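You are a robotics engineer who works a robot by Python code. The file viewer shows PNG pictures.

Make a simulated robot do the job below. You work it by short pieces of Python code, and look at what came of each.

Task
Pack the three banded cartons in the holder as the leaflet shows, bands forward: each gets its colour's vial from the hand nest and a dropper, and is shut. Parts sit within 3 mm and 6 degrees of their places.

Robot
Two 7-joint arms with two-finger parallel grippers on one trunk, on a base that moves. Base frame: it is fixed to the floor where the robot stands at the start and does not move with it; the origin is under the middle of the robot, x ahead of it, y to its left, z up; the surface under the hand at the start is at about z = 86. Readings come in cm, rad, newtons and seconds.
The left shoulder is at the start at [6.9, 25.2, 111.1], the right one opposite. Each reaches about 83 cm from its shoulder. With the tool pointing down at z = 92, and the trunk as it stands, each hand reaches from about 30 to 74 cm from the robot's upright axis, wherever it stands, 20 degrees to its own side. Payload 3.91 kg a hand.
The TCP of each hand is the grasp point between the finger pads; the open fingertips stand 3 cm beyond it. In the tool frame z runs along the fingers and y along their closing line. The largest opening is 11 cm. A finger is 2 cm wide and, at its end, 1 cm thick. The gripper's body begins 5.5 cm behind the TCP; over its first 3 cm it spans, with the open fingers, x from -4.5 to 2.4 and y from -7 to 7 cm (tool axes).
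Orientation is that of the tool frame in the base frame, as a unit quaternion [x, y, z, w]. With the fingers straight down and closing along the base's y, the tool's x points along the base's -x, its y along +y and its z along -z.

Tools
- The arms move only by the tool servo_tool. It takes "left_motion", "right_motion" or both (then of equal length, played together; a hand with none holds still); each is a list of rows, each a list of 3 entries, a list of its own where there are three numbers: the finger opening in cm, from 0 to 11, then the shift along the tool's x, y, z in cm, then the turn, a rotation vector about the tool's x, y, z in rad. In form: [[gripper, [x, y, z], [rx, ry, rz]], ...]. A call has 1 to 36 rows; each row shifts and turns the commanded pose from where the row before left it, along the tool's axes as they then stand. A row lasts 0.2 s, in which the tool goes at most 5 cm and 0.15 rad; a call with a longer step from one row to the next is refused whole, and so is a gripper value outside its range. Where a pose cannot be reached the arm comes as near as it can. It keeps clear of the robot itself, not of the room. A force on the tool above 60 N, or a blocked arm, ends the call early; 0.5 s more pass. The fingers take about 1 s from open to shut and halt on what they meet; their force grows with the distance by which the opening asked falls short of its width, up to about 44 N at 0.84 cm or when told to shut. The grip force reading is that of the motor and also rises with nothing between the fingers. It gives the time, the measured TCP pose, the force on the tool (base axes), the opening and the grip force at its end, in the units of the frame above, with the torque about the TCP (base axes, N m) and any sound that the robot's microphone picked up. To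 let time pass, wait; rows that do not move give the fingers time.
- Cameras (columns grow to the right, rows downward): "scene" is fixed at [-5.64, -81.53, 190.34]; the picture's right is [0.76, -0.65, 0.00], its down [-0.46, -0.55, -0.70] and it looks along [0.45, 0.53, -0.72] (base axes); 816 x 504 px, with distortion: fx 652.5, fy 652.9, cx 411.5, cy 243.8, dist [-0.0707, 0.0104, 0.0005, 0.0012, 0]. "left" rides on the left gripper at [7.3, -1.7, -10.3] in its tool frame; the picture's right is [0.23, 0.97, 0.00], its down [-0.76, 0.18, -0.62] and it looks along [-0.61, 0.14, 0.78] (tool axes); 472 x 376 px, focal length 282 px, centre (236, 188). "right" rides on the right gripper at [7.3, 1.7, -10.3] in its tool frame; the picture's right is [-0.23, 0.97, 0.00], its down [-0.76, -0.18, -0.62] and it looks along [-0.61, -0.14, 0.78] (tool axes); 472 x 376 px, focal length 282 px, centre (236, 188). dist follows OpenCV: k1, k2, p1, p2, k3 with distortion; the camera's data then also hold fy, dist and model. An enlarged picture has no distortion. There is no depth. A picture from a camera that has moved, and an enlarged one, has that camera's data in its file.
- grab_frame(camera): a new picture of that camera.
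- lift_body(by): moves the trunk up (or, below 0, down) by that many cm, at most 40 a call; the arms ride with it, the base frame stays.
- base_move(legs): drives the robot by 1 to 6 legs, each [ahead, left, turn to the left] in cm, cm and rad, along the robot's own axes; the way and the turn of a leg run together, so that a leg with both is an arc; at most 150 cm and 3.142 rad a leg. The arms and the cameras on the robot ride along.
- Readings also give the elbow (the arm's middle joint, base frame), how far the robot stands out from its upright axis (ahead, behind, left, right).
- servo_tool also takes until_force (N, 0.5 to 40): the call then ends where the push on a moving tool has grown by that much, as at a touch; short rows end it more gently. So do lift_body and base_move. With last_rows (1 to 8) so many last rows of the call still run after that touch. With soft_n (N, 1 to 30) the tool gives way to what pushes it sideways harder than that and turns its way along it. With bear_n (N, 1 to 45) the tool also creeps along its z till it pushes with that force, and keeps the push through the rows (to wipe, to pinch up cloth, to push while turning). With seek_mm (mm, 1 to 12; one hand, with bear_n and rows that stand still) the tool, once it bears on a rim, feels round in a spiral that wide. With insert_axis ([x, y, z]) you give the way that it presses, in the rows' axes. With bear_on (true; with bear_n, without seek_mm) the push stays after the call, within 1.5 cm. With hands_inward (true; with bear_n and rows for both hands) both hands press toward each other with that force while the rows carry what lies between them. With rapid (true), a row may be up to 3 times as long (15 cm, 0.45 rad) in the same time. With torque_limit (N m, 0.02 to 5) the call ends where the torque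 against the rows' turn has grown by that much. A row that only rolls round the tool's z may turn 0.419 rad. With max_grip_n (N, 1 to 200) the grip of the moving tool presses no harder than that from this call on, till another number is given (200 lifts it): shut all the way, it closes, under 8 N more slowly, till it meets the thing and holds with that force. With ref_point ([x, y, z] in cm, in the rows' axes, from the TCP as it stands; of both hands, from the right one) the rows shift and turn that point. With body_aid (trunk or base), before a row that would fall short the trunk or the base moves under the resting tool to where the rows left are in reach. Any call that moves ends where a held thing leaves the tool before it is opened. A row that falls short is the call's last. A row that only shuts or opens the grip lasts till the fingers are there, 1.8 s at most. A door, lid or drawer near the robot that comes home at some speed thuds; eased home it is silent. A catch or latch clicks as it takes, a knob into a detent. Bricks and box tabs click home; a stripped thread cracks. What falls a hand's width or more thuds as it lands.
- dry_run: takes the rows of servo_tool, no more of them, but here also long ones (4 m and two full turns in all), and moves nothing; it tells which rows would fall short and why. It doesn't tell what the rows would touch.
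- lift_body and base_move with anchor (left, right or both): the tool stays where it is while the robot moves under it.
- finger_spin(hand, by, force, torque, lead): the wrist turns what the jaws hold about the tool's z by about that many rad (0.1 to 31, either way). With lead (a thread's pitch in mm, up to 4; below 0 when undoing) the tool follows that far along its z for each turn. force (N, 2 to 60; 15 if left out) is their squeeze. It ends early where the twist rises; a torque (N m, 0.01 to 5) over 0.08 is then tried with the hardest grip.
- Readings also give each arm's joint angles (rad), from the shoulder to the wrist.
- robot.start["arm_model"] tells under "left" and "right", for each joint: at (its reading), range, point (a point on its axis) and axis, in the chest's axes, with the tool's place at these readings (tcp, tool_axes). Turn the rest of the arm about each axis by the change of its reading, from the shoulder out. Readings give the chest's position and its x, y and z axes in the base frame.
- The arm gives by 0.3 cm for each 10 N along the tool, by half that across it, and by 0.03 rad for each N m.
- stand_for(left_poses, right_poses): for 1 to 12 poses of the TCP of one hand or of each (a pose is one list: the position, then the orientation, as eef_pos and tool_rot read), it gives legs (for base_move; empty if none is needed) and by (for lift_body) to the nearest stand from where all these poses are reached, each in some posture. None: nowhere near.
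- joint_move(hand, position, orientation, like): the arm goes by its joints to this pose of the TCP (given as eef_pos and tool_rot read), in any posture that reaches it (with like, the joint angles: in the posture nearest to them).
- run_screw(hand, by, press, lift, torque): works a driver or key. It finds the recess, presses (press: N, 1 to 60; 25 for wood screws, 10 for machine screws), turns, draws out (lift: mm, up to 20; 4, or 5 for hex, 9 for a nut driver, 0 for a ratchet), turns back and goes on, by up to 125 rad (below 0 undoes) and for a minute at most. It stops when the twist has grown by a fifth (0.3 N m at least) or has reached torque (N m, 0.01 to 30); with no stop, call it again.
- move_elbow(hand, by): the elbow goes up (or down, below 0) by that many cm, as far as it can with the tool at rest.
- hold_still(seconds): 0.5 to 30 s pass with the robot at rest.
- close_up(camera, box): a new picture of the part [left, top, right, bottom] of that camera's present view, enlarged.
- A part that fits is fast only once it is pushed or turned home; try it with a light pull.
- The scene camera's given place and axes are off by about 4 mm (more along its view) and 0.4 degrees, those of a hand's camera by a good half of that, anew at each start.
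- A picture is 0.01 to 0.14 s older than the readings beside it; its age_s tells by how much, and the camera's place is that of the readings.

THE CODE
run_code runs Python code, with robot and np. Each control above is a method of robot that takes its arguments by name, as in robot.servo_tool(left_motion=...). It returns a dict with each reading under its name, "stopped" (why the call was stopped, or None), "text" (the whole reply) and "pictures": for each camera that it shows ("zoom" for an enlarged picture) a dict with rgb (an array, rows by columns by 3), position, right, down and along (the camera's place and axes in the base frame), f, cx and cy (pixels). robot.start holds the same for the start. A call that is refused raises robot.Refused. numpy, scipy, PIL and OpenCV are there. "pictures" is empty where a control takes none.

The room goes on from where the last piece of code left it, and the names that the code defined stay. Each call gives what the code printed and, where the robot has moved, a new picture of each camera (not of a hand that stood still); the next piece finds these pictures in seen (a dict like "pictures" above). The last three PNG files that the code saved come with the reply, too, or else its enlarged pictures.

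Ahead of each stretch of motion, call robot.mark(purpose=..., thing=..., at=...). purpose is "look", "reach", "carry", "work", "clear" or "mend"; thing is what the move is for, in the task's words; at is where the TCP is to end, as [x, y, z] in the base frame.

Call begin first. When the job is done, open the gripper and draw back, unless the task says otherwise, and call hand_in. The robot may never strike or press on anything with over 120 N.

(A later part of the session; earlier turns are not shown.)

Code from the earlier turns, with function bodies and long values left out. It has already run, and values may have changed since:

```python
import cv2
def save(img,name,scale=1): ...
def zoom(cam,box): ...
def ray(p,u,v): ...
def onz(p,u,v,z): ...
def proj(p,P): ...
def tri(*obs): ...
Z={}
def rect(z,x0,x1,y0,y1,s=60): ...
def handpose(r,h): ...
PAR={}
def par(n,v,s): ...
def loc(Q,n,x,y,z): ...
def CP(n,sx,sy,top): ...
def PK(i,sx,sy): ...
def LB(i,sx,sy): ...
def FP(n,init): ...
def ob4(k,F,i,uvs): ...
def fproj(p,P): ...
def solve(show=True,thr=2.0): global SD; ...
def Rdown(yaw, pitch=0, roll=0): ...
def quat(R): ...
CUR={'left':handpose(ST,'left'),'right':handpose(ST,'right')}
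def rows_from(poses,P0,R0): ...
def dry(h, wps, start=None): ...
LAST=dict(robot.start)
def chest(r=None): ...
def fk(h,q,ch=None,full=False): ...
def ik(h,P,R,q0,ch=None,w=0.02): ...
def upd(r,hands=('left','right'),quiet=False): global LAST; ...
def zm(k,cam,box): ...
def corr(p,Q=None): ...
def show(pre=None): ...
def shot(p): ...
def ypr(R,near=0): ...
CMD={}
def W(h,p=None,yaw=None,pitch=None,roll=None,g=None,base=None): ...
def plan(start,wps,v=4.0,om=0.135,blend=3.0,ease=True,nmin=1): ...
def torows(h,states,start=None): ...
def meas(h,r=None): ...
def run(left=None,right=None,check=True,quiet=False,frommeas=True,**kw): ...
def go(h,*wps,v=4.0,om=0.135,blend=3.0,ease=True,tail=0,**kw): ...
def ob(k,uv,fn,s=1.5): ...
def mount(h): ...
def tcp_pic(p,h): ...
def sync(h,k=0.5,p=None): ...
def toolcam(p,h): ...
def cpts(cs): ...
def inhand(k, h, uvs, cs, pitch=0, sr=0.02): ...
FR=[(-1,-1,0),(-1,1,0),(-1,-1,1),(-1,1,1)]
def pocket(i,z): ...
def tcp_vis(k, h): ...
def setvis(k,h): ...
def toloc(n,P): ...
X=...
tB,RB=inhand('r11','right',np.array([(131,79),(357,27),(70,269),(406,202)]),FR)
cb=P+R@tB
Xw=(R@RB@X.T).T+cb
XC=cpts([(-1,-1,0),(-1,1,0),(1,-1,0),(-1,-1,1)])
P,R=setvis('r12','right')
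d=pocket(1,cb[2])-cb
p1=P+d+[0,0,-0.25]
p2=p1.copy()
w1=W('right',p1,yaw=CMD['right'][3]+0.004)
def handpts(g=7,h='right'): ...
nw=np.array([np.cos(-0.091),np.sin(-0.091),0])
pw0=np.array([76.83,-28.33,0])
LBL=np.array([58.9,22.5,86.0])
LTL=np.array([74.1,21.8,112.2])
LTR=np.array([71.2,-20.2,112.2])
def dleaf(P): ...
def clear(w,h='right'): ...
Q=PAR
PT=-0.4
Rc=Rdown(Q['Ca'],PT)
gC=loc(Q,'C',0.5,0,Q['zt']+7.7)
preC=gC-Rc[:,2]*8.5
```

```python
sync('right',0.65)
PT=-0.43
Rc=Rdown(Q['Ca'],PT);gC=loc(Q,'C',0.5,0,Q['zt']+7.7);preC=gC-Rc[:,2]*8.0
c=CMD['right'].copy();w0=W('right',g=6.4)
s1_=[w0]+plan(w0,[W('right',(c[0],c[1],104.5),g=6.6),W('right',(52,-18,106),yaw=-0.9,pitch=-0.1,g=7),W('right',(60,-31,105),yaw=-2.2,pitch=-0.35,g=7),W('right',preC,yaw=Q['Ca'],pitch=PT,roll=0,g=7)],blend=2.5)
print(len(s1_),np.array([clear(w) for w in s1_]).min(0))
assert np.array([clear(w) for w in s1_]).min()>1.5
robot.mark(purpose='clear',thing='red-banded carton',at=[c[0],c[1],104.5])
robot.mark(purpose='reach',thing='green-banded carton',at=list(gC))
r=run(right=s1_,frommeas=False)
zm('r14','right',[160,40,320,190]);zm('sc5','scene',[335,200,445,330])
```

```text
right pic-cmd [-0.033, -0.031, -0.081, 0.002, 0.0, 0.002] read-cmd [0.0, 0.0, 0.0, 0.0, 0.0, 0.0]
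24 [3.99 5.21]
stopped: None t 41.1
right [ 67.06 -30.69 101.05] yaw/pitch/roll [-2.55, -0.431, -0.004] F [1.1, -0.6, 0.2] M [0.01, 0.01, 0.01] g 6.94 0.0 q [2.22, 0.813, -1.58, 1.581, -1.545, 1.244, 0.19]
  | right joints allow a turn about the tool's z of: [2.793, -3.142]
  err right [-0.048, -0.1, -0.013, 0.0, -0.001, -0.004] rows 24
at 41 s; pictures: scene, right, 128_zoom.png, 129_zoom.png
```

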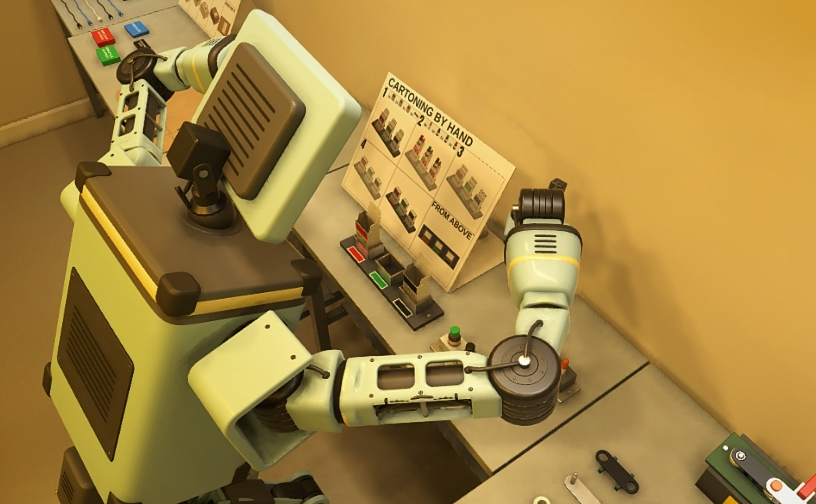

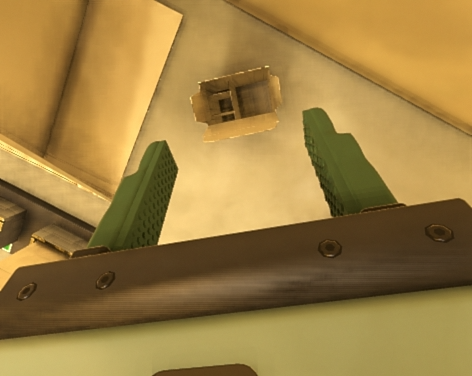

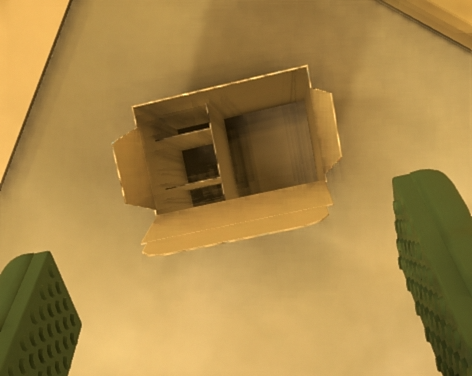

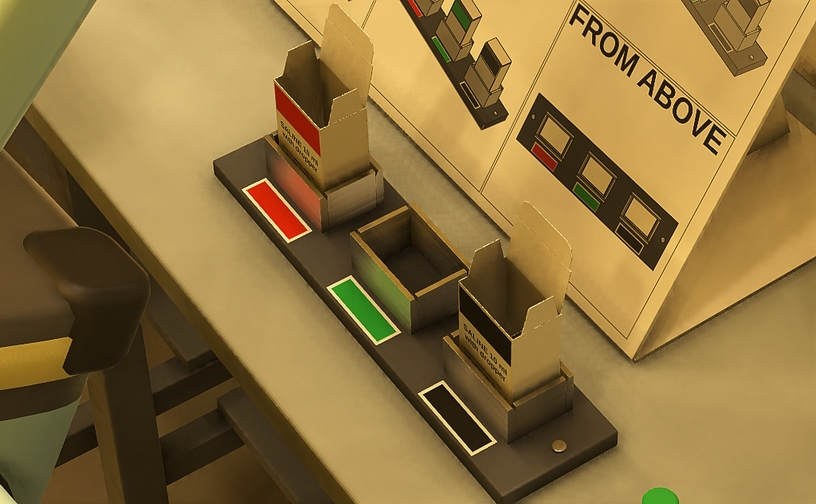

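```python
zm('r15','right',[186,60,286,145])
save(Z['r15']['rgb'],'a.png',2.2)
```

```text
at 41 s; pictures: a.png
```

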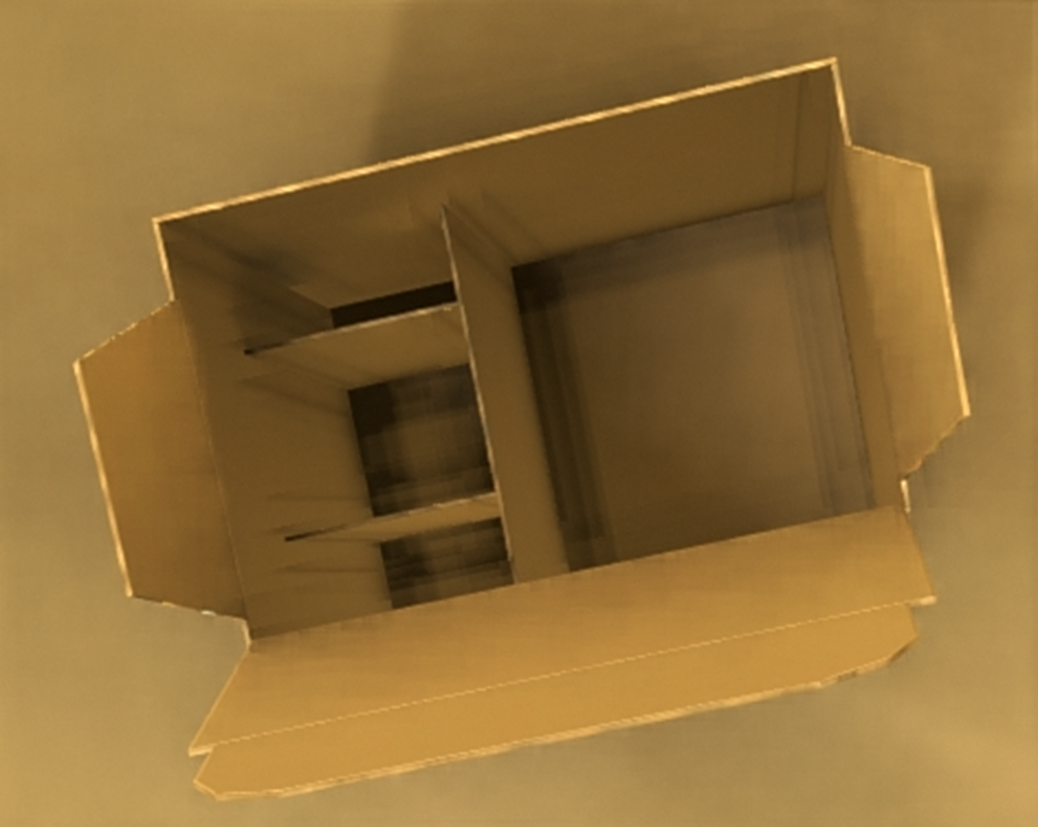

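```python
s=2.2
def u(x,y): return ((x+.5)/s-.5,(y+.5)/s-.5)
ob('r15',u(153,219),CP('C',-1,-1,1));ob('r15',u(835,58),CP('C',-1,1,1));ob('r15',u(247,646),CP('C',1,-1,1),2.5);ob('r15',u(908,508),CP('C',1,1,1),2.5)
solve(False);show(('C','zt','right','c'))
q=corr(Z['r15']);zt=PAR['zt']
for nm,uv,z in [('floor div front',(512,268),0.08),('floor left front',(823,198),0.08),('floor rib front',(348,391),.08),('floor rib back',(382,544),.08),('floor right front',(330,308),.08),
  ('dust R base f',(172,301),7.34),('dust R base b',(245,620),7.34),('dust L base f',(849,146),7.34),('dust L base b',(903,478),7.34),
  ('dust R tip f',(75,364),8.7),('dust R tip b',(129,596),8.7),('dust L tip f',(930,168),8.7),('dust L tip b',(968,414),8.7),
  ('crease R',(190,751),10.15),('crease L',(935,600),10.15),('tuck base R',(212,749),10.15),('tuck base L',(912,605),10.15)]:
    print(nm,toloc('C',onz(q,*u(*uv),zt+z)))
def onplane(q,uv,n,ax,val):
    o,d=ray(q,*uv);a=toloc(n,o);b=toloc(n,o+d)-a;return a+b*(val-a[ax])/b[ax]
print('rib f top',onplane(q,u(246,352),'C',1,-2.33),'rib b top',onplane(q,u(286,539),'C',1,-2.33),'div top',onplane(q,u(444,204),'C',0,-1.41))
for z in (5.0,5.3): print(toloc('C',onz(q,*u(444,204),zt+z)),toloc('C',onz(q,*u(512,560),zt+z)))
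q6=corr(Z['r6']);print(onplane(q6,(138,196),'B',1,-2.33),onplane(q6,(208,208),'B',0,1.41))
q7=corr(Z['l7']);print(onplane(q7,(196,193),'A',0,1.41),onplane(q7,(142,157),'A',1,-2.33))
# lid, tuck and flap sizes from two views
for nm,a,b in [('A crease L',('l7',302,326),('l4',311,114)),('A crease R',('l7',117,289),('l4',388,276)),('A dust L tip f',('l7',346,220),('l4',178,165)),('A dust L tip b',('l7',328,268),('l4',238,119)),('A dust R tip f',('l7',117,167),('l4',277,341)),('A dust R tip b',('l7',109,223),('l4',333,302))]:
    Xx,e=tri((corr(Z[a[0]]),*a[1:]),(corr(Z[b[0]]),*b[1:]));print(nm,toloc('A',Xx),np.round(e,2))
print('tuck tip',onplane(q7,(210,350),'A',0,2.35))
```

```text
rms 0.5186400248134395
  big s2 [311. 260.] [-3.9  -1.56]
  big r1 [240. 297.] [-2.62  1.9 ]
  big l13 [ 66. 314.] [-2.66  1.5 ]
rightt0 0.021±0.057; rightr0 0.002±0.002; rightt1 0.016±0.091; rightr1 -0.001±0.002; rightt2 0.117±0.118; rightr2 -0.001±0.001; zt 86.068±0.147; cw 4.765±0.014; cd 2.929±0.013; ch 7.342±0.028; Cx 70.324±0.056; Cy -28.551±0.047; Ca -2.555±0.005
floor div front [-1.44 -0.6   0.08]
floor left front [-1.43  2.36  0.08]
floor rib front [-0.68 -2.37  0.08]
floor rib back [ 0.77 -2.35  0.08]
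floor right front [-1.45 -2.37  0.08]
dust R base f [-0.92 -2.38  7.34]
dust R base b [ 1.31 -2.37  7.34]
dust L base f [-0.91  2.39  7.34]
dust L base b [1.29 2.38 7.34]
dust R tip f [-0.5  -2.83  8.7 ]
dust R tip b [ 1.02 -2.83  8.7 ]
dust L tip f [-0.5   2.81  8.7 ]
dust L tip b [1.01 2.8  8.7 ]
crease R [ 2.06 -2.32 10.15]
crease L [ 2.07  2.35 10.15]
tuck base R [ 2.07 -2.18 10.15]
tuck base L [ 2.07  2.21 10.15]
rib f top [-0.7  -2.33  5.21] rib b top [ 0.74 -2.33  5.23] div top [-1.41 -0.58  5.33]
[-1.46 -0.61  5.  ] [ 1.25 -0.63  5.  ]
[-1.41 -0.58  5.3 ] [ 1.25 -0.6   5.3 ]
[ 0.67 -2.33  5.45] [ 1.41 -0.63  5.37]
[ 1.41 -0.57  5.25] [ 5.41 -2.33 -6.39]
A crease L [ 2.08  2.35 10.14] [0.01 0.01]
A crease R [ 2.05 -2.27 10.14] [0.02 0.02]
A dust L tip f [-0.47  2.78  9.11] [0.05 0.05]
A dust L tip b [0.98 2.79 8.99] [0.01 0.01]
A dust R tip f [-0.45 -2.75  8.98] [0.02 0.02]
A dust R tip b [ 1.02 -2.74  8.93] [0.01 0.01]
tuck tip [ 2.35  0.08 11.52]
at 41 s; pictures: none, as the robot has not moved
```

```python
setvis('r15','right');Q=PAR;print(CMD['right'])
Rc=Rdown(Q['Ca'],PT);gC=loc(Q,'C',0.5,0,Q['zt']+7.7)
r=go('right',W('right',gC-Rc[:,2]*6,yaw=Q['Ca'],pitch=PT,roll=0,g=6.9),W('right',gC,yaw=Q['Ca'],pitch=PT,roll=0,g=6.4),v=1.8,blend=1,frommeas=False)
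r=run(right=[W('right',g=0)],frommeas=False,max_grip_n=6,check=False)
zm('r16','right',[155,100,315,235]);sync('right',0)
```

```text
[ 67.02 -30.62 100.99  -2.55  -0.43  -0.     7.  ]
stopped: None t 42.8
right [ 70.1  -28.92  93.83] yaw/pitch/roll [-2.553, -0.429, 0.002] F [0.2, -0.2, 0.5] M [-0.04, -0.04, 0.03] g 6.35 0.1 q [2.093, 0.716, -1.609, 1.461, -1.627, 1.122, 0.173]
  | right joints allow a turn about the tool's z of: [2.793, -3.142]
  err right [0.192, -0.092, 0.062, 0.001, 0.001, 0.002] rows 6
stopped: None t 44.7
right [ 70.18 -28.89  93.81] yaw/pitch/roll [-2.553, -0.429, 0.002] F [-0.3, -0.3, -1.0] M [0.0, 0.01, 0.0] g 4.74 5.2 q [2.093, 0.717, -1.609, 1.461, -1.627, 1.124, 0.173]
  | right joints allow a turn about the tool's z of: [2.793, -3.142]
  err right [0.272, -0.062, 0.042, 0.001, 0.001, 0.002] rows 1
right pic-cmd [0.169, 0.048, -0.064, 0.001, 0.002, 0.002] read-cmd [0.272, -0.062, 0.042, 0.001, 0.001, 0.002]
at 45 s; pictures: scene, right, 135_zoom.png
```

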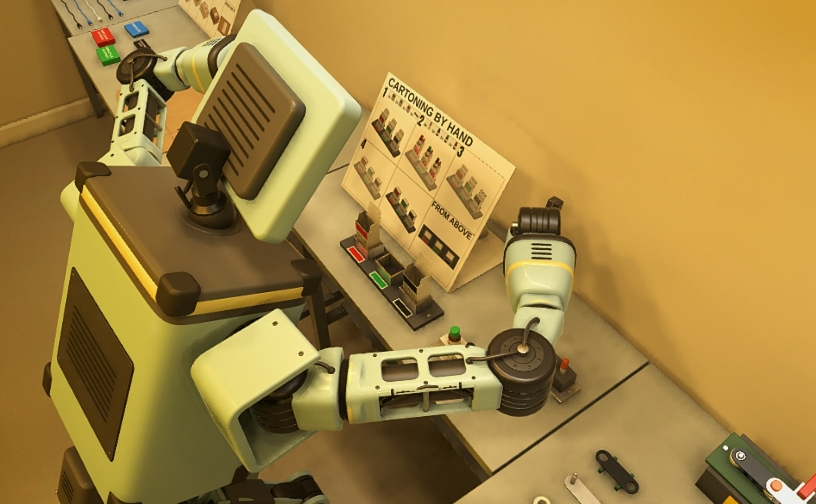

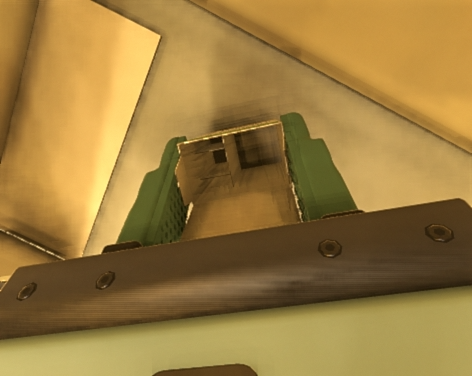

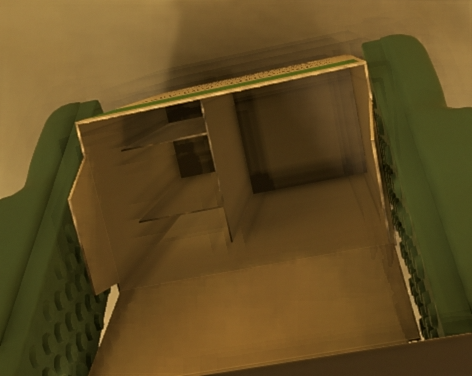

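```python
cw,cd,chh=PAR['cw'],PAR['cd'],PAR['ch']
cs=[(-1,-1,1),(-1,1,1),(1.42/(cd/2),-0.58/(cw/2),0.01),(0.72/(cd/2),-2.34/(cw/2),0.01),(-0.7/(cd/2),-2.34/(cw/2),5.25/chh),(0.72/(cd/2),-2.34/(cw/2),5.25/chh),(1.42/(cd/2),-0.6/(cw/2),5.3/chh)]
tC,RC=inhand('r16','right',np.array([(76,122),(365,59),(252,193),(180,178),(121,150),(139,221),(231,241)]),cs,pitch=PT)
sync('right',0.6)
Ha=PAR['Ha'];Rt=Rdown(Ha,PT)
tgt=pocket(0,PAR['zt']+PAR['pz']+0.7)-Rt@tC
print(tgt,(Rt@RC)[:,2])
c=CMD['right']
s1_=plan(c,[W('right',(c[0]-1.0,c[1]-0.6,c[2]+3.5)),W('right',(61,-31,104),yaw=-2.2),W('right',(53,-24,109),yaw=-0.9),W('right',tgt+[0,-1,10.5],yaw=Ha-0.03),W('right',tgt+[0,0,5],yaw=Ha),W('right',tgt,yaw=Ha,pitch=PT,roll=0)],blend=2.5)
print(len(s1_),np.array([clear(w) for w in s1_]).min(0))
for w in s1_: print(w[:3]+Rdown(*w[3:6])@tC,end='')
```

```text
in hand [-2.83 -0.01  7.2 ] [-0.005, -0.003, 0.003] res [ 0.42 -0.51  0.23  0.64  0.36 -0.93  0.75  0.87 -0.69  0.49 -1.22  0.41  0.29 -1.04]
right pic-cmd [0.169, 0.048, -0.064, 0.001, 0.002, 0.002] read-cmd [0.272, -0.062, 0.042, 0.001, 0.001, 0.002]
[50.31 -8.29 98.44] [-0.    0.01  1.  ]
23 [1.74 3.5 ]
[ 69.85 -28.9   87.9 ][ 67.57 -29.51  91.03][ 64.54 -30.05  93.55][ 61.95 -30.33  95.65][ 60.58 -29.88  96.63][ 59.57 -29.22  97.26][ 58.69 -28.48  97.78][ 57.82 -27.75  98.29][ 56.94 -27.03  98.8 ][ 56.06 -26.32  99.32][ 55.18 -25.61  99.83][ 54.31 -24.91 100.34][ 53.47 -24.03 100.8 ][ 52.72 -22.77 101.15][ 52.13 -20.71 101.26][ 51.64 -18.23 101.25][ 51.15 -15.76 101.24][ 50.66 -13.29 101.23][ 50.19 -10.81 101.13][49.89 -8.78 98.6 ][49.89 -8.29 94.67][49.88 -8.26 91.9 ][49.88 -8.27 90.72]
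at 45 s; pictures: none, as the robot has not moved
```

```python
robot.mark(purpose='carry',thing='green-banded carton',at=[tgt[0],tgt[1],95.0])
r=run(right=s1_,frommeas=False)
zm('r17','right',[150,50,310,180]);zm('r18','right',[300,50,472,200]);zm('sc6','scene',[355,225,435,310]);sync('right',0)
```

```text
stopped: None t 49.8
right [50.58 -8.33 98.49] yaw/pitch/roll [-0.092, -0.426, 0.001] F [0.2, 0.0, -0.9] M [-0.04, -0.01, 0.0] g 4.75 5.7 q [2.159, 0.225, -1.553, 1.435, -1.079, 1.721, -1.794]
  | right joints allow a turn about the tool's z of: [5.411, -1.222]
  err right [0.268, -0.036, 0.047, -0.001, 0.004, 0.001] rows 23
right pic-cmd [0.221, 0.005, -0.014, 0.0, 0.003, 0.002] read-cmd [0.268, -0.036, 0.047, -0.001, 0.004, 0.001]
at 50 s; pictures: scene, right, 141_zoom.png, 142_zoom.png, 143_zoom.png
```

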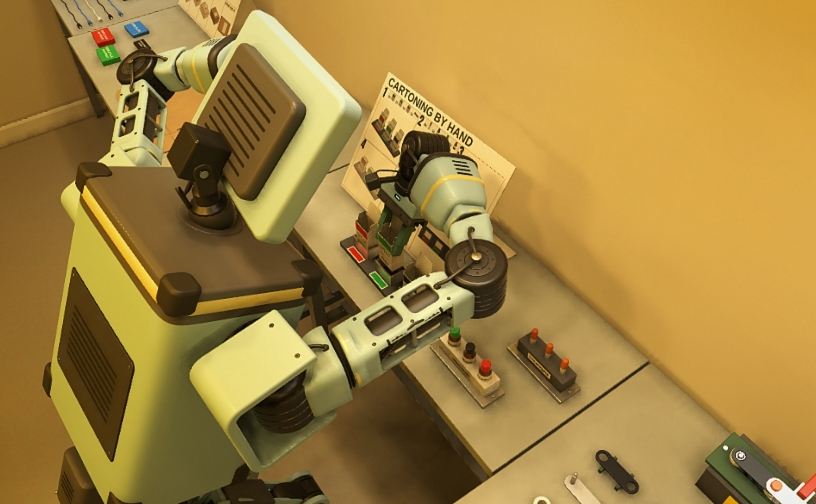

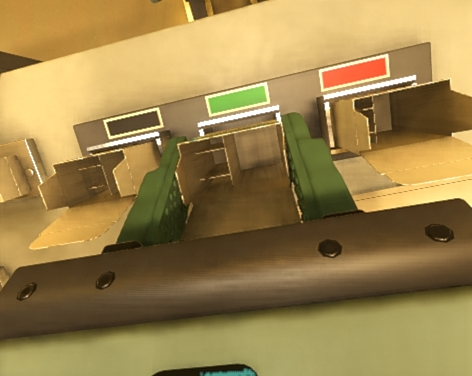

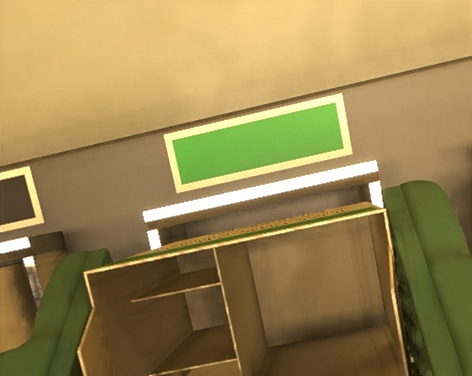

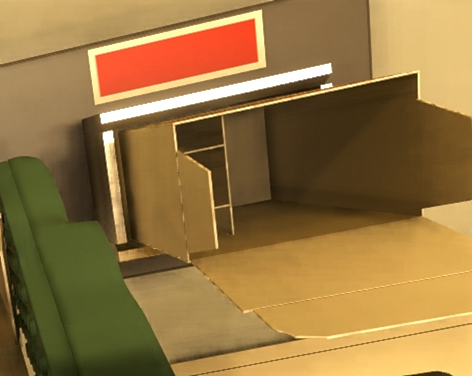

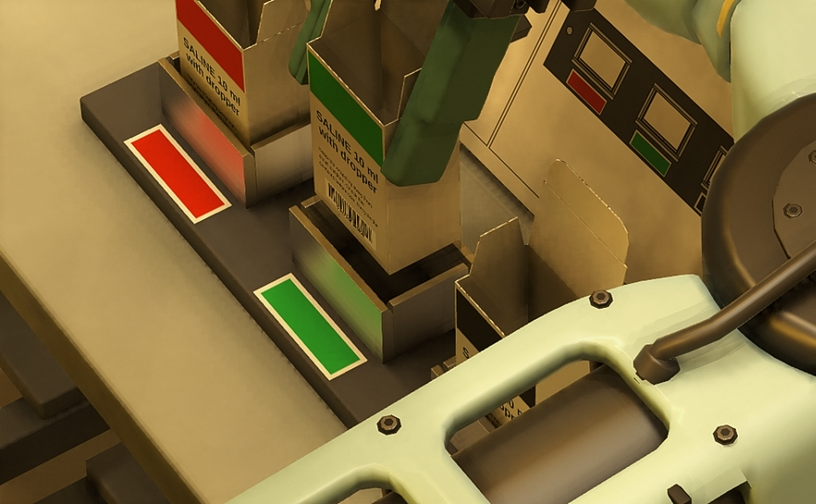

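```python
ob4('r17',LB,0,[(164,135),(343,93),(353,154),(177,193)]);ob4('r17',PK,0,[(143,212),(377,160),None,None]);ob4('r17',LB,-1,[None,(31,166),(44,222),None])
ob4('r18',LB,1,[(88,50),(262,9),(266,68),(95,105)]);ob4('r18',PK,1,[(101,114),(331,63),None,None])
solve(False);show(('H','zt','right','c'))
tC,RC=inhand('r16','right',np.array([(76,122),(365,59),(252,193),(180,178),(121,150),(139,221),(231,241)]),cs,pitch=PT)
P,R=tcp_vis('r17','right');print(P,ypr(R))
cb=P+R@tC;print('carton bottom',cb,'pocket',pocket(0,0),'tilt',(R@RC)[:,2],'yaw',np.arctan2((R@RC)[1,0],(R@RC)[0,0]))
XT=cpts([(-1,-1,1),(-1,1,1),(-1,-1,0),(1,-1,0)]);Xw=(R@RC@XT.T).T+cb
print(proj(corr(Z['r17']),Xw),proj(corr(Z['sc6']),Xw))
```

```text
rms 0.5106826565837491
  big s2 [311. 260.] [-3.9  -1.57]
  big r1 [240. 297.] [-2.63  1.92]
  big l13 [ 66. 314.] [-2.63  1.5 ]
rightt0 0.030±0.054; rightr0 0.002±0.002; rightt1 0.055±0.077; rightr1 -0.001±0.002; rightt2 0.083±0.106; rightr2 -0.001±0.001; zt 86.129±0.128; cw 4.764±0.014; cd 2.928±0.013; ch 7.340±0.028; Hx 49.873±0.033; Hy -8.275±0.034; Ha -0.092±0.001; Hp 8.996±0.013
in hand [-2.84 -0.01  7.15] [-0.005, -0.003, 0.003] res [ 0.41 -0.5   0.23  0.64  0.37 -0.93  0.76  0.87 -0.69  0.49 -1.23  0.4   0.29 -1.05]
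[50.57 -8.26 98.42] [-0.09 -0.43  0.  ]
carton bottom [50.2  -8.21 90.74] pocket [49.87 -8.28  0.  ] tilt [-0.01  0.    1.  ] yaw -0.08943897237869258
[[ 84.77 270.77]
 [384.68 206.54]
 [171.98 243.69]
 [198.58 358.76]] [[386.32 129.13]
 [308.42  46.34]
 [392.86 276.68]
 [462.9  240.36]]
at 50 s; pictures: none, as the robot has not moved
```

```python
P,R=setvis('r17','right')
d=np.array([-0.26,-0.07,0])
p1=P+d+[0,0,-0.2];p2=p1.copy();p2[2]=P[2]-(cb[2]-87.3)-0.3
w1=W('right',p1)
r=run(right=[w1]+plan(w1,[W('right',p2,base=w1)],v=0.5,ease=False),frommeas=False,until_force=4.5)
```

```text
stopped: stopped in row 9 (right hand): the force on the tool changed by as much as was asked; the commanded pose now lies on the row's line, as far along as the tool got t 52.4
right [50.09 -8.31 94.98] yaw/pitch/roll [-0.092, -0.428, 0.0] F [-0.4, 0.3, 0.4] M [0.04, 0.01, -0.03] g 4.75 5.2 q [2.108, 0.234, -1.592, 1.463, -1.121, 1.663, -1.801]
  | right joints allow a turn about the tool's z of: [5.411, -1.222]
  | stopped in row 9 (right hand): the force on the tool changed by as much as was asked; the commanded pose now lies on the row's line, as far along as the tool got
  err right [-0.221, 0.016, 0.299, -0.001, -0.002, -0.001] rows 9
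at 52 s; pictures: scene, right
```

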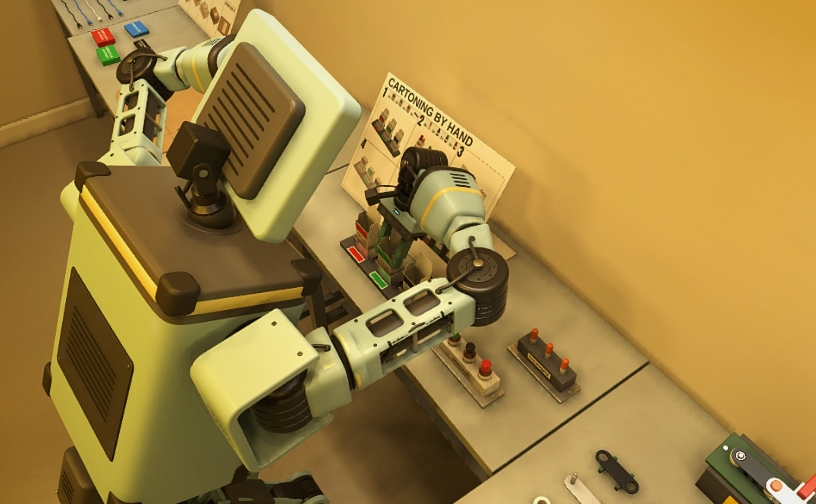

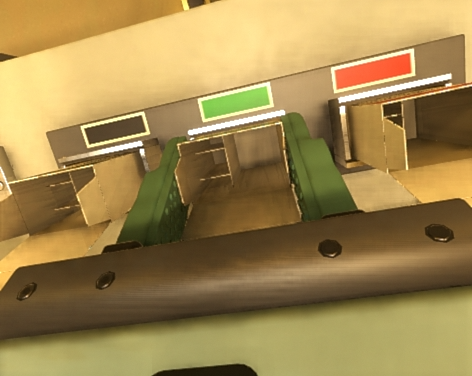

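```python
def wid(k,a,b,P):
    q=corr(Z[k]);_,d1=ray(q,*a);_,d2=ray(q,*b);return np.arccos(d1@d2)*np.linalg.norm(np.array(P)-q['position'])
Q=PAR;vr=FP('vr',0)(Q)
print('cap',wid('sv',(414,157),(482,157),vr),'body',wid('sv',(396,212),(487,218),vr-[0,0,2.5]))
p0=FP('p0',0)(Q);print('bulb',wid('sd',(450,196),(493,202),p0),'tube',wid('sd',(438,250),(476,256),p0-[0,0,2.5]))
q=corr(Z['sv'])
def zat(q,uv,xy):
    o,d=ray(q,*uv);t=((np.array(xy)-o[:2])@d[:2])/(d[:2]@d[:2]);return o+t*d
n=(q['position'][:2]-vr[:2]);n/=np.linalg.norm(n)
print('cap top',vr,'cap bottom',zat(q,(441,216),vr[:2]+n*0.9))
q=corr(Z['sd']);n=(q['position'][:2]-p0[:2]);n/=np.linalg.norm(n)
print('bulb centre',p0,'bulb bottom',zat(q,(461,248),p0[:2]+n*0.55))
# fingertip outline in the tool frame
g=robot.grab_frame(camera='left')['pictures']['left']
zm('lf1','left',[90,100,200,225]);zm('lf2','left',[280,135,400,265])
save(np.hstack([Z['lf1']['rgb'],Z['lf2']['rgb']]),'a.png',1.5)
print(LAST['left_gripper_width'])
```

```text
cap 1.7790039337090635 body 2.419663397199897
bulb 1.1922724190985572 tube 1.0725150817361389
cap top [ 45.92 -39.98  93.77] cap bottom [ 45.25 -40.58  92.39]
bulb centre [ 57.18 -48.57  93.41] bulb bottom [ 56.75 -48.93  91.64]
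6.97
at 52 s; pictures: a.png
```

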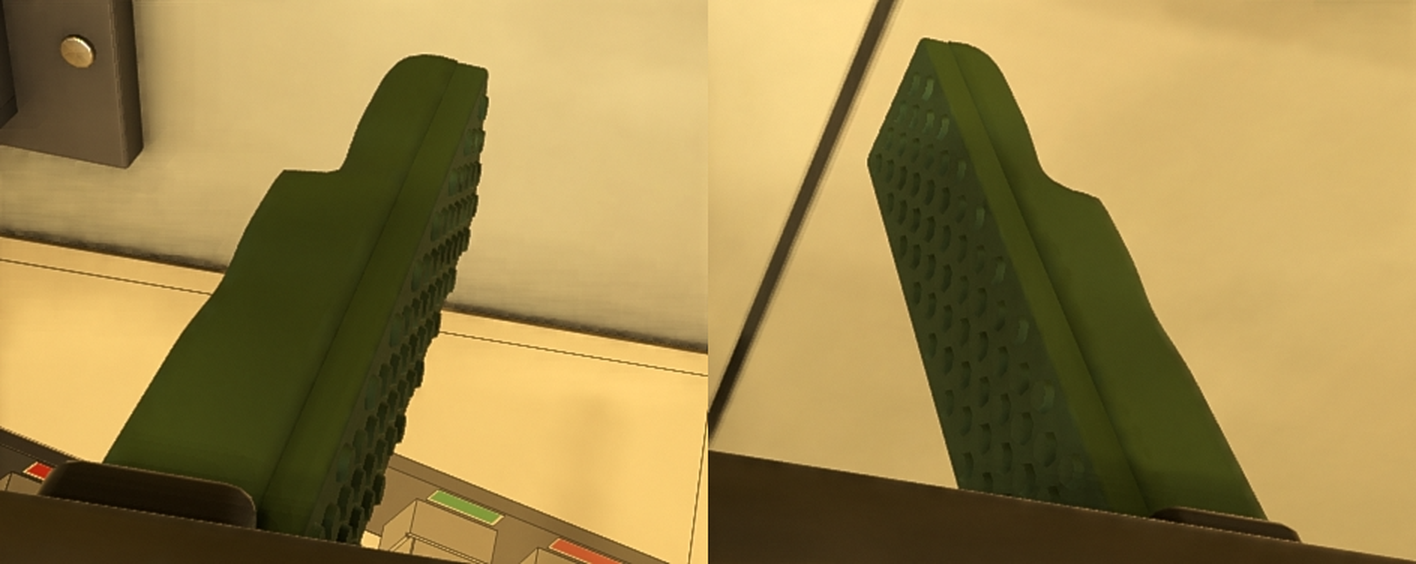

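```python
def ontool(k,h,uv,ax,val):
    q=toolcam(Z[k],h);o,d=ray(q,*uv);return o+d*(val-o[ax])/d[ax]
f=lambda x,y:(x/1.5,y/1.5)
for nm,uv in [('inner tip',(487,68)),('outer tip',(415,56)),('outer 1',(385,80)),('step in',(342,170)),('step out',(283,171)),('mid',(222,277)),('root',(105,462))]:
    print('R',nm,ontool('lf1','left',f(*uv),0,1.0))
for nm,uv in [('inner tip',(922,38)),('outer tip',(975,48)),('outer 1',(1000,72)),('step in',(1045,175)),('step out',(1100,198)),('mid',(1158,322)),('root',(1268,519))]:
    print('L',nm,ontool('lf2','left',f(uv[0]-708,uv[1]),0,1.0))
for uv in [(922,38),(868,160),(958,488)]: print(ontool('lf2','left',f(uv[0]-708,uv[1]),1,3.485))
print(ontool('lf1','left',f(487,68),1,-3.485))
```

```text
R inner tip [ 1.   -3.57  2.83]
R outer tip [ 1.   -4.34  2.76]
R outer 1 [ 1.   -4.51  2.06]
R step in [ 1.   -4.46  0.12]
R step out [ 1.   -4.93 -0.09]
R mid [ 1.   -4.91 -1.85]
R root [ 1.   -4.94 -4.11]
L inner tip [1.   3.54 2.78]
L outer tip [1.   4.25 2.81]
L outer 1 [1.   4.45 2.31]
L step in [1.   4.4  0.17]
L step out [ 1.    4.96 -0.07]
L mid [ 1.    4.89 -2.03]
L root [ 1.    4.98 -4.31]
[1.07 3.48 2.64]
[-0.8   3.48  2.63]
[-0.86  3.48 -2.78]
[ 1.33 -3.48  2.15]
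at 52 s; pictures: none, as the robot has not moved
```

```python
sync('right',0.65)
Q=PAR;Ha=Q['Ha']
VP={k:FP(n,0)(Q) for k,n in (('red','vr'),('green','vg'),('black','vk'))}
c=CMD['right'].copy();w0=W('right',g=6.4)
vp=VP['red']
s1_=[w0]+plan(w0,[W('right',(c[0]+0.8,c[1],104.0),g=6.6),W('right',(46.5,-26,104.5),pitch=-0.1,g=4.5),W('right',vp+[0,1,8.0],yaw=Ha,pitch=0,roll=0,g=3.2),W('right',vp+[0,0,5.0],yaw=Ha,pitch=0,roll=0,g=3.2)],blend=2.0)
robot.mark(purpose='clear',thing='green-banded carton',at=[c[0]+0.8,c[1],104.0])
robot.mark(purpose='reach',thing='red vial',at=list(vp+[0,0,2.3]))
r=run(right=s1_,frommeas=False)
zm('r19','right',[170,30,400,190]);zm('sc7','scene',[335,200,445,330]);sync('right',0)
```

```text
right pic-cmd [-0.045, 0.003, -0.086, -0.001, 0.003, -0.0] read-cmd [0.0, 0.0, 0.0, 0.0, 0.0, 0.0]
stopped: None t 55.9
right [ 45.92 -40.23  98.86] yaw/pitch/roll [-0.09, -0.002, -0.0] F [0.9, -0.2, 0.9] M [0.0, 0.0, 0.0] g 3.19 0.1 q [2.19, 1.236, -1.503, 2.154, -1.435, 1.703, -2.124]
  | right joints allow a turn about the tool's z of: [5.061, -0.873]
  err right [-0.003, -0.247, 0.094, 0.002, -0.002, -0.0] rows 14
right pic-cmd [-0.006, -0.064, 0.224, 0.002, -0.0, -0.002] read-cmd [-0.003, -0.247, 0.094, 0.002, -0.002, -0.0]
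at 56 s; pictures: scene, right, 155_zoom.png, 156_zoom.png
```

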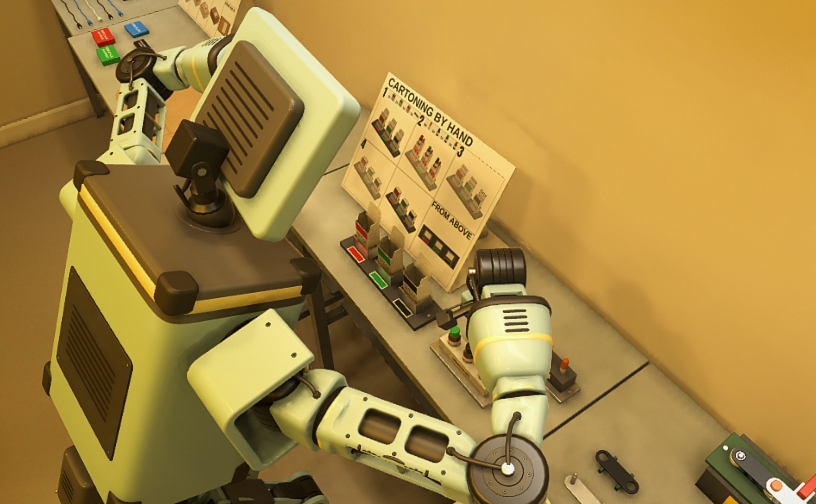

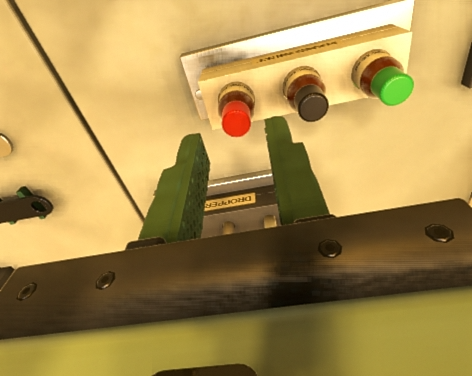

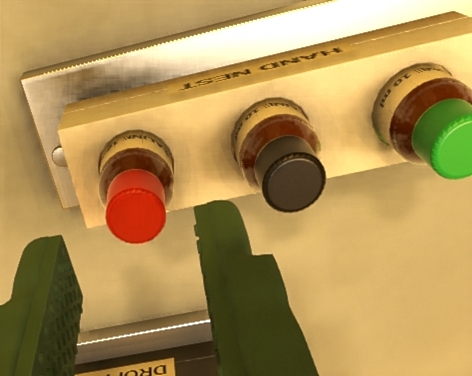

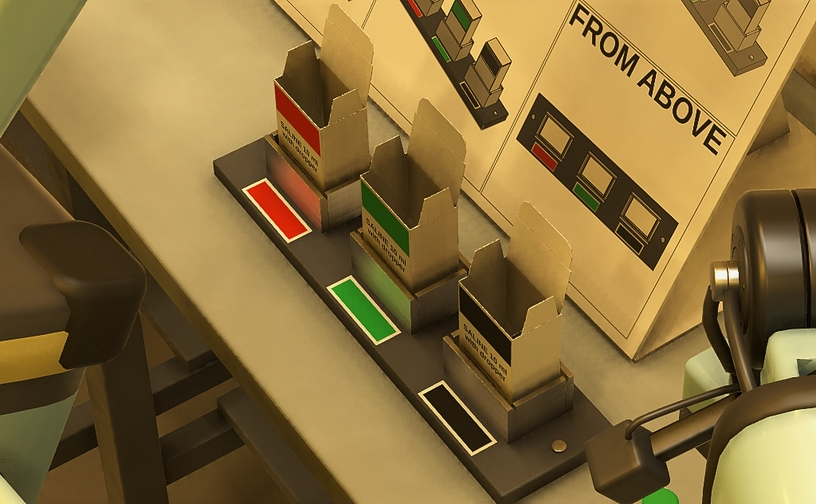

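```python
ob('r19',(135.5,215),FP('vr',0),1);ob('r19',(294,183),FP('vk',0),1);ob('r19',(58,129),FP('n1',0));ob('r19',(87,228),FP('n2',0))
solve(False);show(('v','zt','right'))
Q=PAR;VP={k:FP(n,0)(Q) for k,n in (('red','vr'),('green','vg'),('black','vk'))}
setvis('r19','right');print(CMD['right'])
vp=VP['red']
r=go('right',W('right',vp+[0,0,4.0],yaw=Ha,pitch=0,roll=0),W('right',vp+[0,0,2.25],yaw=Ha,pitch=0,roll=0,g=2.9),v=1.4,blend=0.5,frommeas=False)
r=run(right=[W('right',g=0)],frommeas=False,max_grip_n=12,check=False)
zm('r20','right',[185,60,295,160]);sync('right',0)
```

```text
rms 0.5090043128060359
  big s2 [311. 260.] [-3.87 -1.57]
  big r1 [240. 297.] [-2.61  1.91]
  big l13 [ 66. 314.] [-2.64  1.49]
rightt0 0.037±0.051; rightr0 0.002±0.002; rightt1 0.060±0.075; rightr1 -0.001±0.002; rightt2 0.092±0.105; rightr2 -0.001±0.001; zt 86.121±0.126; vr0 45.907±0.051; vr1 -39.998±0.046; vr2 93.772±0.125; vg0 46.776±0.051; vg1 -31.051±0.048; vg2 93.754±0.128; vk0 46.361±0.051; vk1 -35.519±0.048; vk2 93.772±0.126
[ 45.94 -40.03  98.98  -0.09  -0.    -0.     3.2 ]
stopped: None t 57.6
right [ 45.92 -39.85  95.85] yaw/pitch/roll [-0.098, -0.002, -0.004] F [0.4, -0.5, -0.1] M [0.0, 0.0, -0.01] g 3.21 0.1 q [2.126, 1.241, -1.529, 2.169, -1.499, 1.644, -2.112]
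  | right joints allow a turn about the tool's z of: [5.061, -0.873]
  err right [0.013, 0.148, -0.172, -0.006, -0.002, -0.004] rows 4
stopped: None t 58.8
right [ 45.92 -39.86  95.84] yaw/pitch/roll [-0.098, -0.002, -0.004] F [0.0, -0.2, 0.5] M [0.0, -0.01, -0.01] g 1.68 9.3 q [2.126, 1.241, -1.529, 2.169, -1.499, 1.644, -2.112]
  | right joints allow a turn about the tool's z of: [5.061, -0.873]
  err right [0.013, 0.138, -0.182, -0.006, -0.002, -0.004] rows 1
right pic-cmd [0.018, -0.122, -0.228, -0.007, -0.003, -0.004] read-cmd [0.013, 0.138, -0.182, -0.006, -0.002, -0.004]
at 59 s; pictures: scene, right, 162_zoom.png
```

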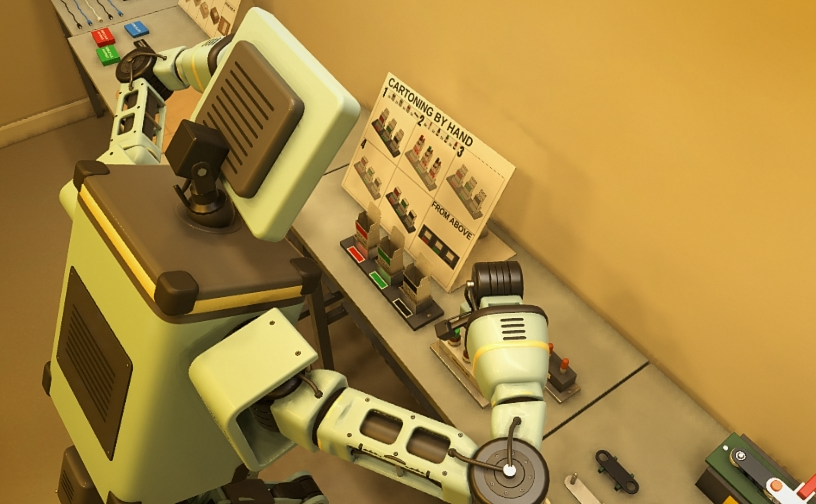

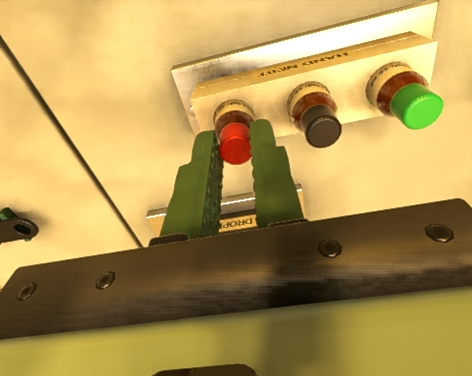

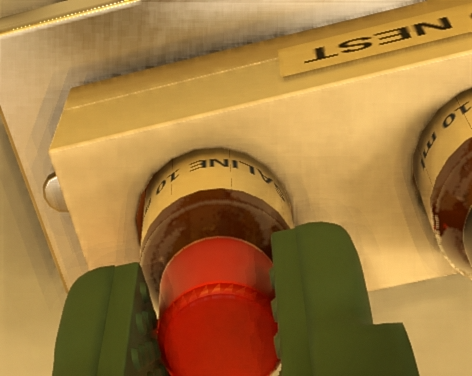

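```python
sync('right',0.7)
def cell(i,x,y,z): return loc(PAR,'H',x,i*PAR['Hp']+y,z)
ZR=PAR['zt']+PAR['bz']+PAR['ch'];print('rim',ZR)
c=CMD['right'].copy()
tg=cell(1,0,0.85,103.6)
robot.mark(purpose='carry',thing='red vial',at=list(cell(1,0,0.8,ZR+3.3)))
s1_=plan(c,[W('right',c[:3]+[0,0,3.5])],v=1.6,ease=False)
s1_+=plan(s1_[-1],[W('right',c[:3]+[0,0,8.5]),W('right',cell(1,-4.5,-6,106.5),yaw=Ha,pitch=0,roll=0),W('right',tg+[0,0,2.8],yaw=Ha,pitch=0,roll=0),W('right',tg,yaw=Ha,pitch=0,roll=0)],blend=3)
r=run(right=s1_,frommeas=False)
zm('r21','right',[165,0,310,170]);zm('sc8','scene',[330,170,420,270]);sync('right',0)
```

```text
right pic-cmd [0.018, -0.122, -0.228, -0.007, -0.003, -0.004] read-cmd [0.013, 0.138, -0.182, -0.006, -0.002, -0.004]
rim 94.67999562759618
stopped: None t 62.6
right [ 50.56   1.48 103.7 ] yaw/pitch/roll [-0.088, -0.0, 0.002] F [-0.2, 0.5, -0.5] M [0.01, -0.02, 0.0] g 1.68 9.2 q [2.337, -0.023, -1.546, 1.408, -1.316, 1.628, -1.611]
  | right joints allow a turn about the tool's z of: [4.887, -1.396]
  err right [-0.216, -0.048, 0.1, 0.004, -0.0, 0.002] rows 17
right pic-cmd [-0.059, -0.036, 0.048, 0.003, 0.003, 0.002] read-cmd [-0.216, -0.048, 0.1, 0.004, -0.0, 0.002]
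at 63 s; pictures: scene, right, 168_zoom.png, 169_zoom.png
```

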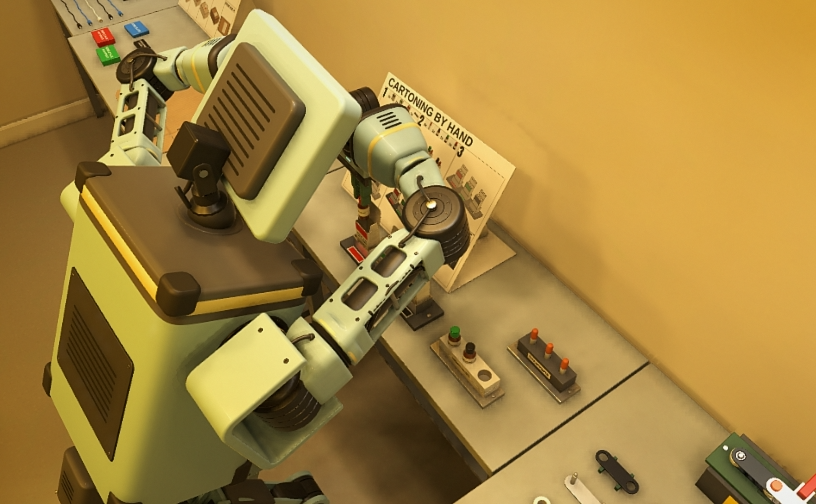

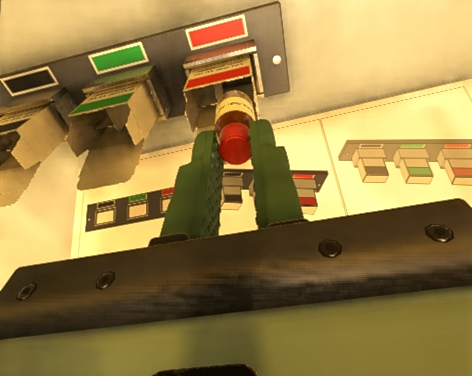

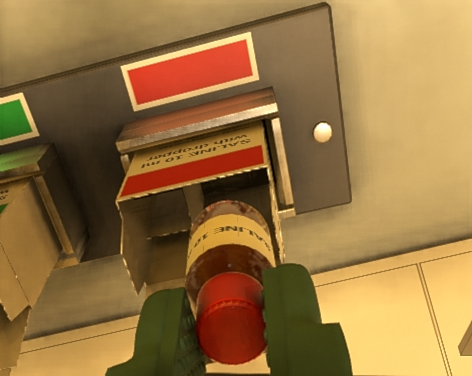

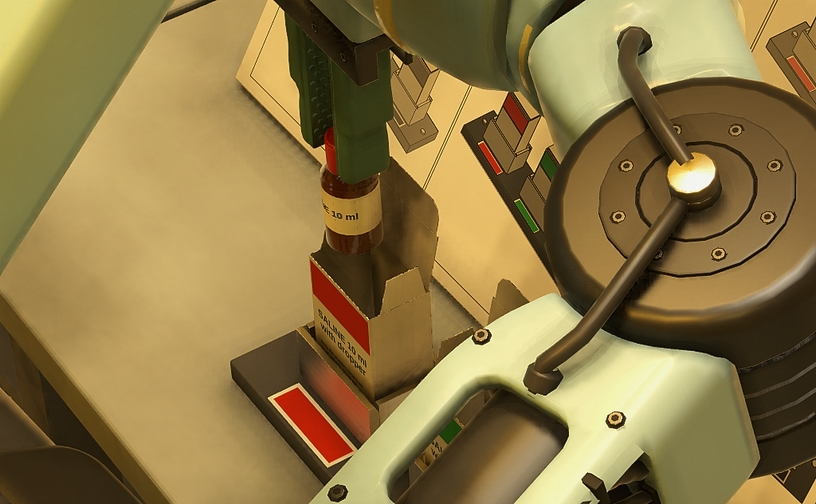

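```python
ob4('r21',LB,1,[(120,66),(251,31),(260,79),(134,111)]);ob4('r21',PK,1,[(115,140),(277,103),None,None])
solve(False)
def circ(c,r,R=np.eye(3),n=40):
    a=np.linspace(0,2*np.pi,n);return (np.stack([r*np.cos(a),r*np.sin(a),0*a],1)@R.T)+c
def overlay(k,lines,name,s=2.0,q=None):
    q=q or corr(Z[k]);im=cv2.resize(np.ascontiguousarray(Z[k]['rgb']),None,fx=s,fy=s,interpolation=cv2.INTER_CUBIC)
    for L,col in lines:
        uv=(proj(q,L)+.5)*s-.5;cv2.polylines(im,[np.round(uv*16).astype(np.int32)],False,col,1,cv2.LINE_AA,4)
    if name: save(im,name)
    return im
def rim(i,dx=0,dy=0):
    w,d=PAR['cw']/2,PAR['cd']/2;ZR=PAR['zt']+PAR['bz']+PAR['ch']
    return np.array([cell(i,x+dx,y+dy,ZR) for x,y in[(-d,-w),(-d,w),(d,w),(d,-w),(-d,-w)]])
P,R=tcp_vis('r21','right');print(P,ypr(R))
def hloc(i,P):
    v=toloc('H',np.array(P));return np.array([v[0],v[1]-i*PAR['Hp'],P[2]])
vb=P+R@np.array([0,0,8.47]);print('vial bottom in cell frame',hloc(1,vb))
q=corr(Z['r21']);print([hloc(1,onz(q,*uv,ZR)) for uv in[(116,199),(270,163)]])
L=[(rim(1),(0,255,255)),(circ(vb,1.21,R),(0,255,0)),(circ(P+R@[0,0,2.05],.89,R),(0,255,0))]
overlay('r21',L,'a.png');overlay('sc8',L,'b.png',1.5)
```

```text
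rms 0.5110946548389721
  big s2 [311. 260.] [-3.86 -1.56]
  big r1 [240. 297.] [-2.63  1.92]
  big l13 [ 66. 314.] [-2.65  1.5 ]
[ 50.75   1.53 103.64] [-0.09  0.    0.  ]
vial bottom in cell frame [ 0.    0.87 95.17]
[array([-1.48, -2.46, 94.68]), array([-1.47,  2.37, 94.68])]
at 63 s; pictures: a.png, b.png
```

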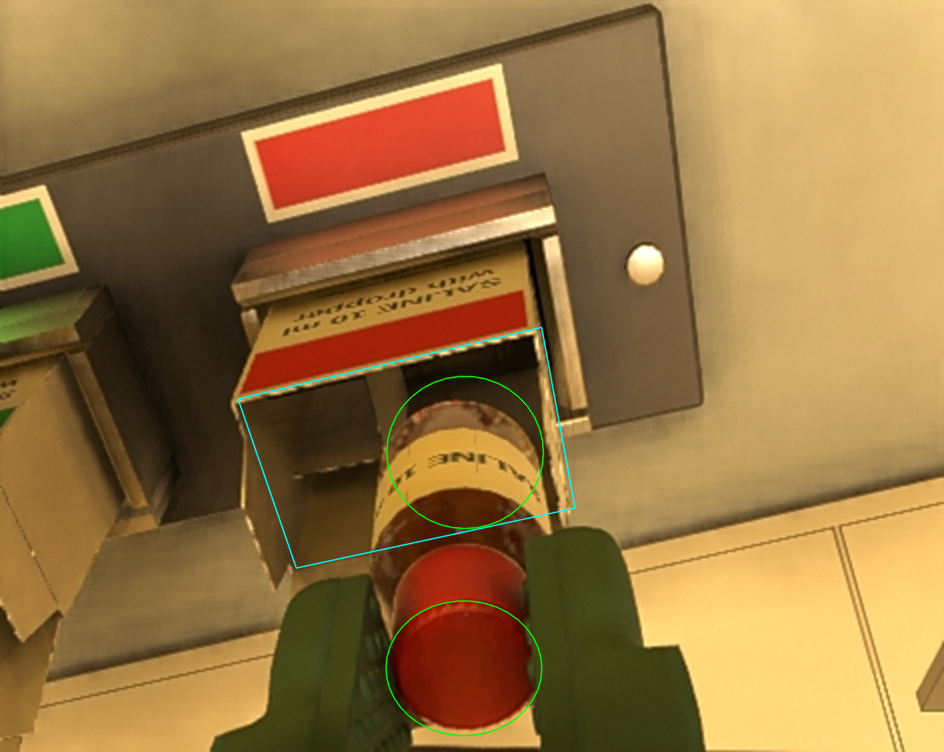

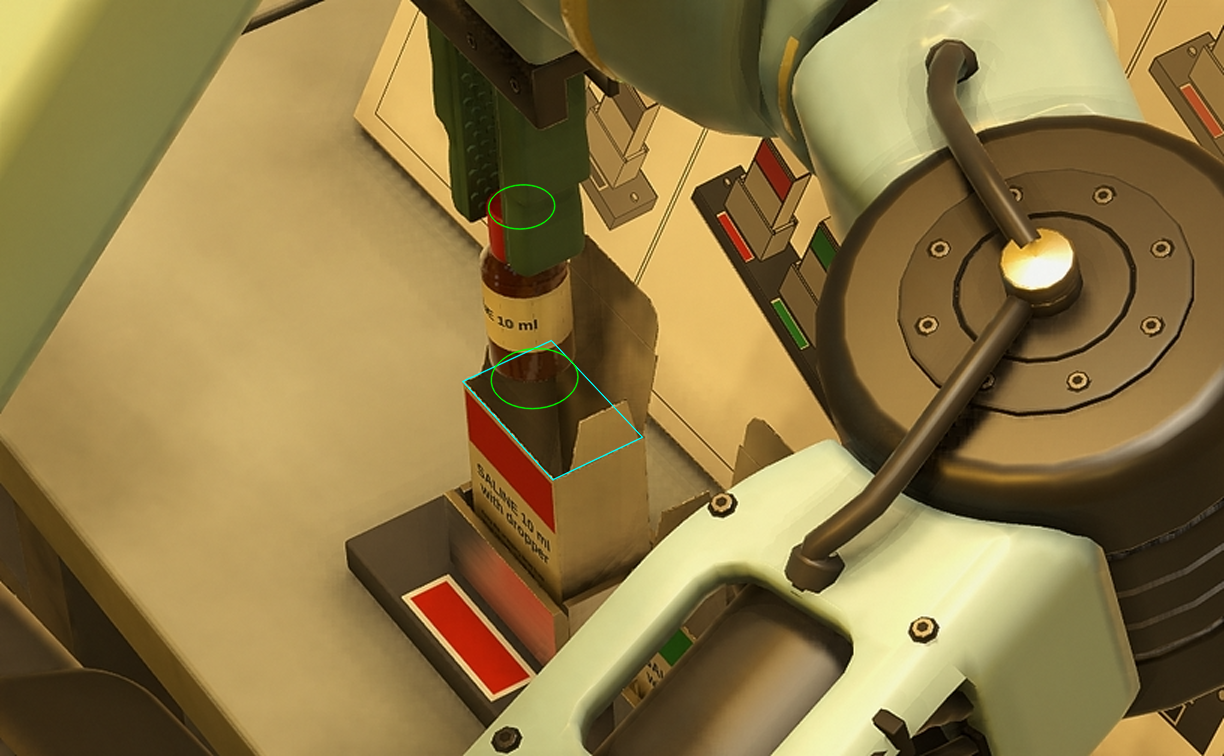

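```python
overlay('r21',[(circ(P+R@[0,0,7.45],1.21,R),(0,255,0))],'a.png')
setvis('r21','right')
r=go('right',W('right',cell(1,0,0.8,102.0),yaw=Ha,pitch=0,roll=0),W('right',cell(1,0,0.74,ZR+3.3),yaw=Ha,pitch=0,roll=0),v=0.55,blend=0.3,ease=False,frommeas=False,until_force=3)
zm('r22','right',[165,30,310,190]);zm('sc9','scene',[335,190,405,270]);sync('right',0)
```

```text
stopped: stopped in row 11 (right hand): the force on the tool changed by as much as was asked; the commanded pose now lies on the row's line, as far along as the tool got t 65.3
right [50.87  1.53 99.16] yaw/pitch/roll [-0.088, -0.0, 0.004] F [-0.6, 0.5, 0.1] M [0.0, 0.01, -0.01] g 1.68 9.5 q [2.267, -0.014, -1.595, 1.449, -1.377, 1.566, -1.592]
  | right joints allow a turn about the tool's z of: [4.887, -1.396]
  | stopped in row 11 (right hand): the force on the tool changed by as much as was asked; the commanded pose now lies on the row's line, as far along as the tool got
  err right [0.108, 0.119, 1.18, 0.004, -0.0, 0.004] rows 11
right pic-cmd [-0.021, -0.126, 0.11, -0.002, 0.004, -0.001] read-cmd [0.0, 0.0, 0.0, 0.0, 0.0, 0.0]
at 65 s; pictures: scene, right, a.png
```

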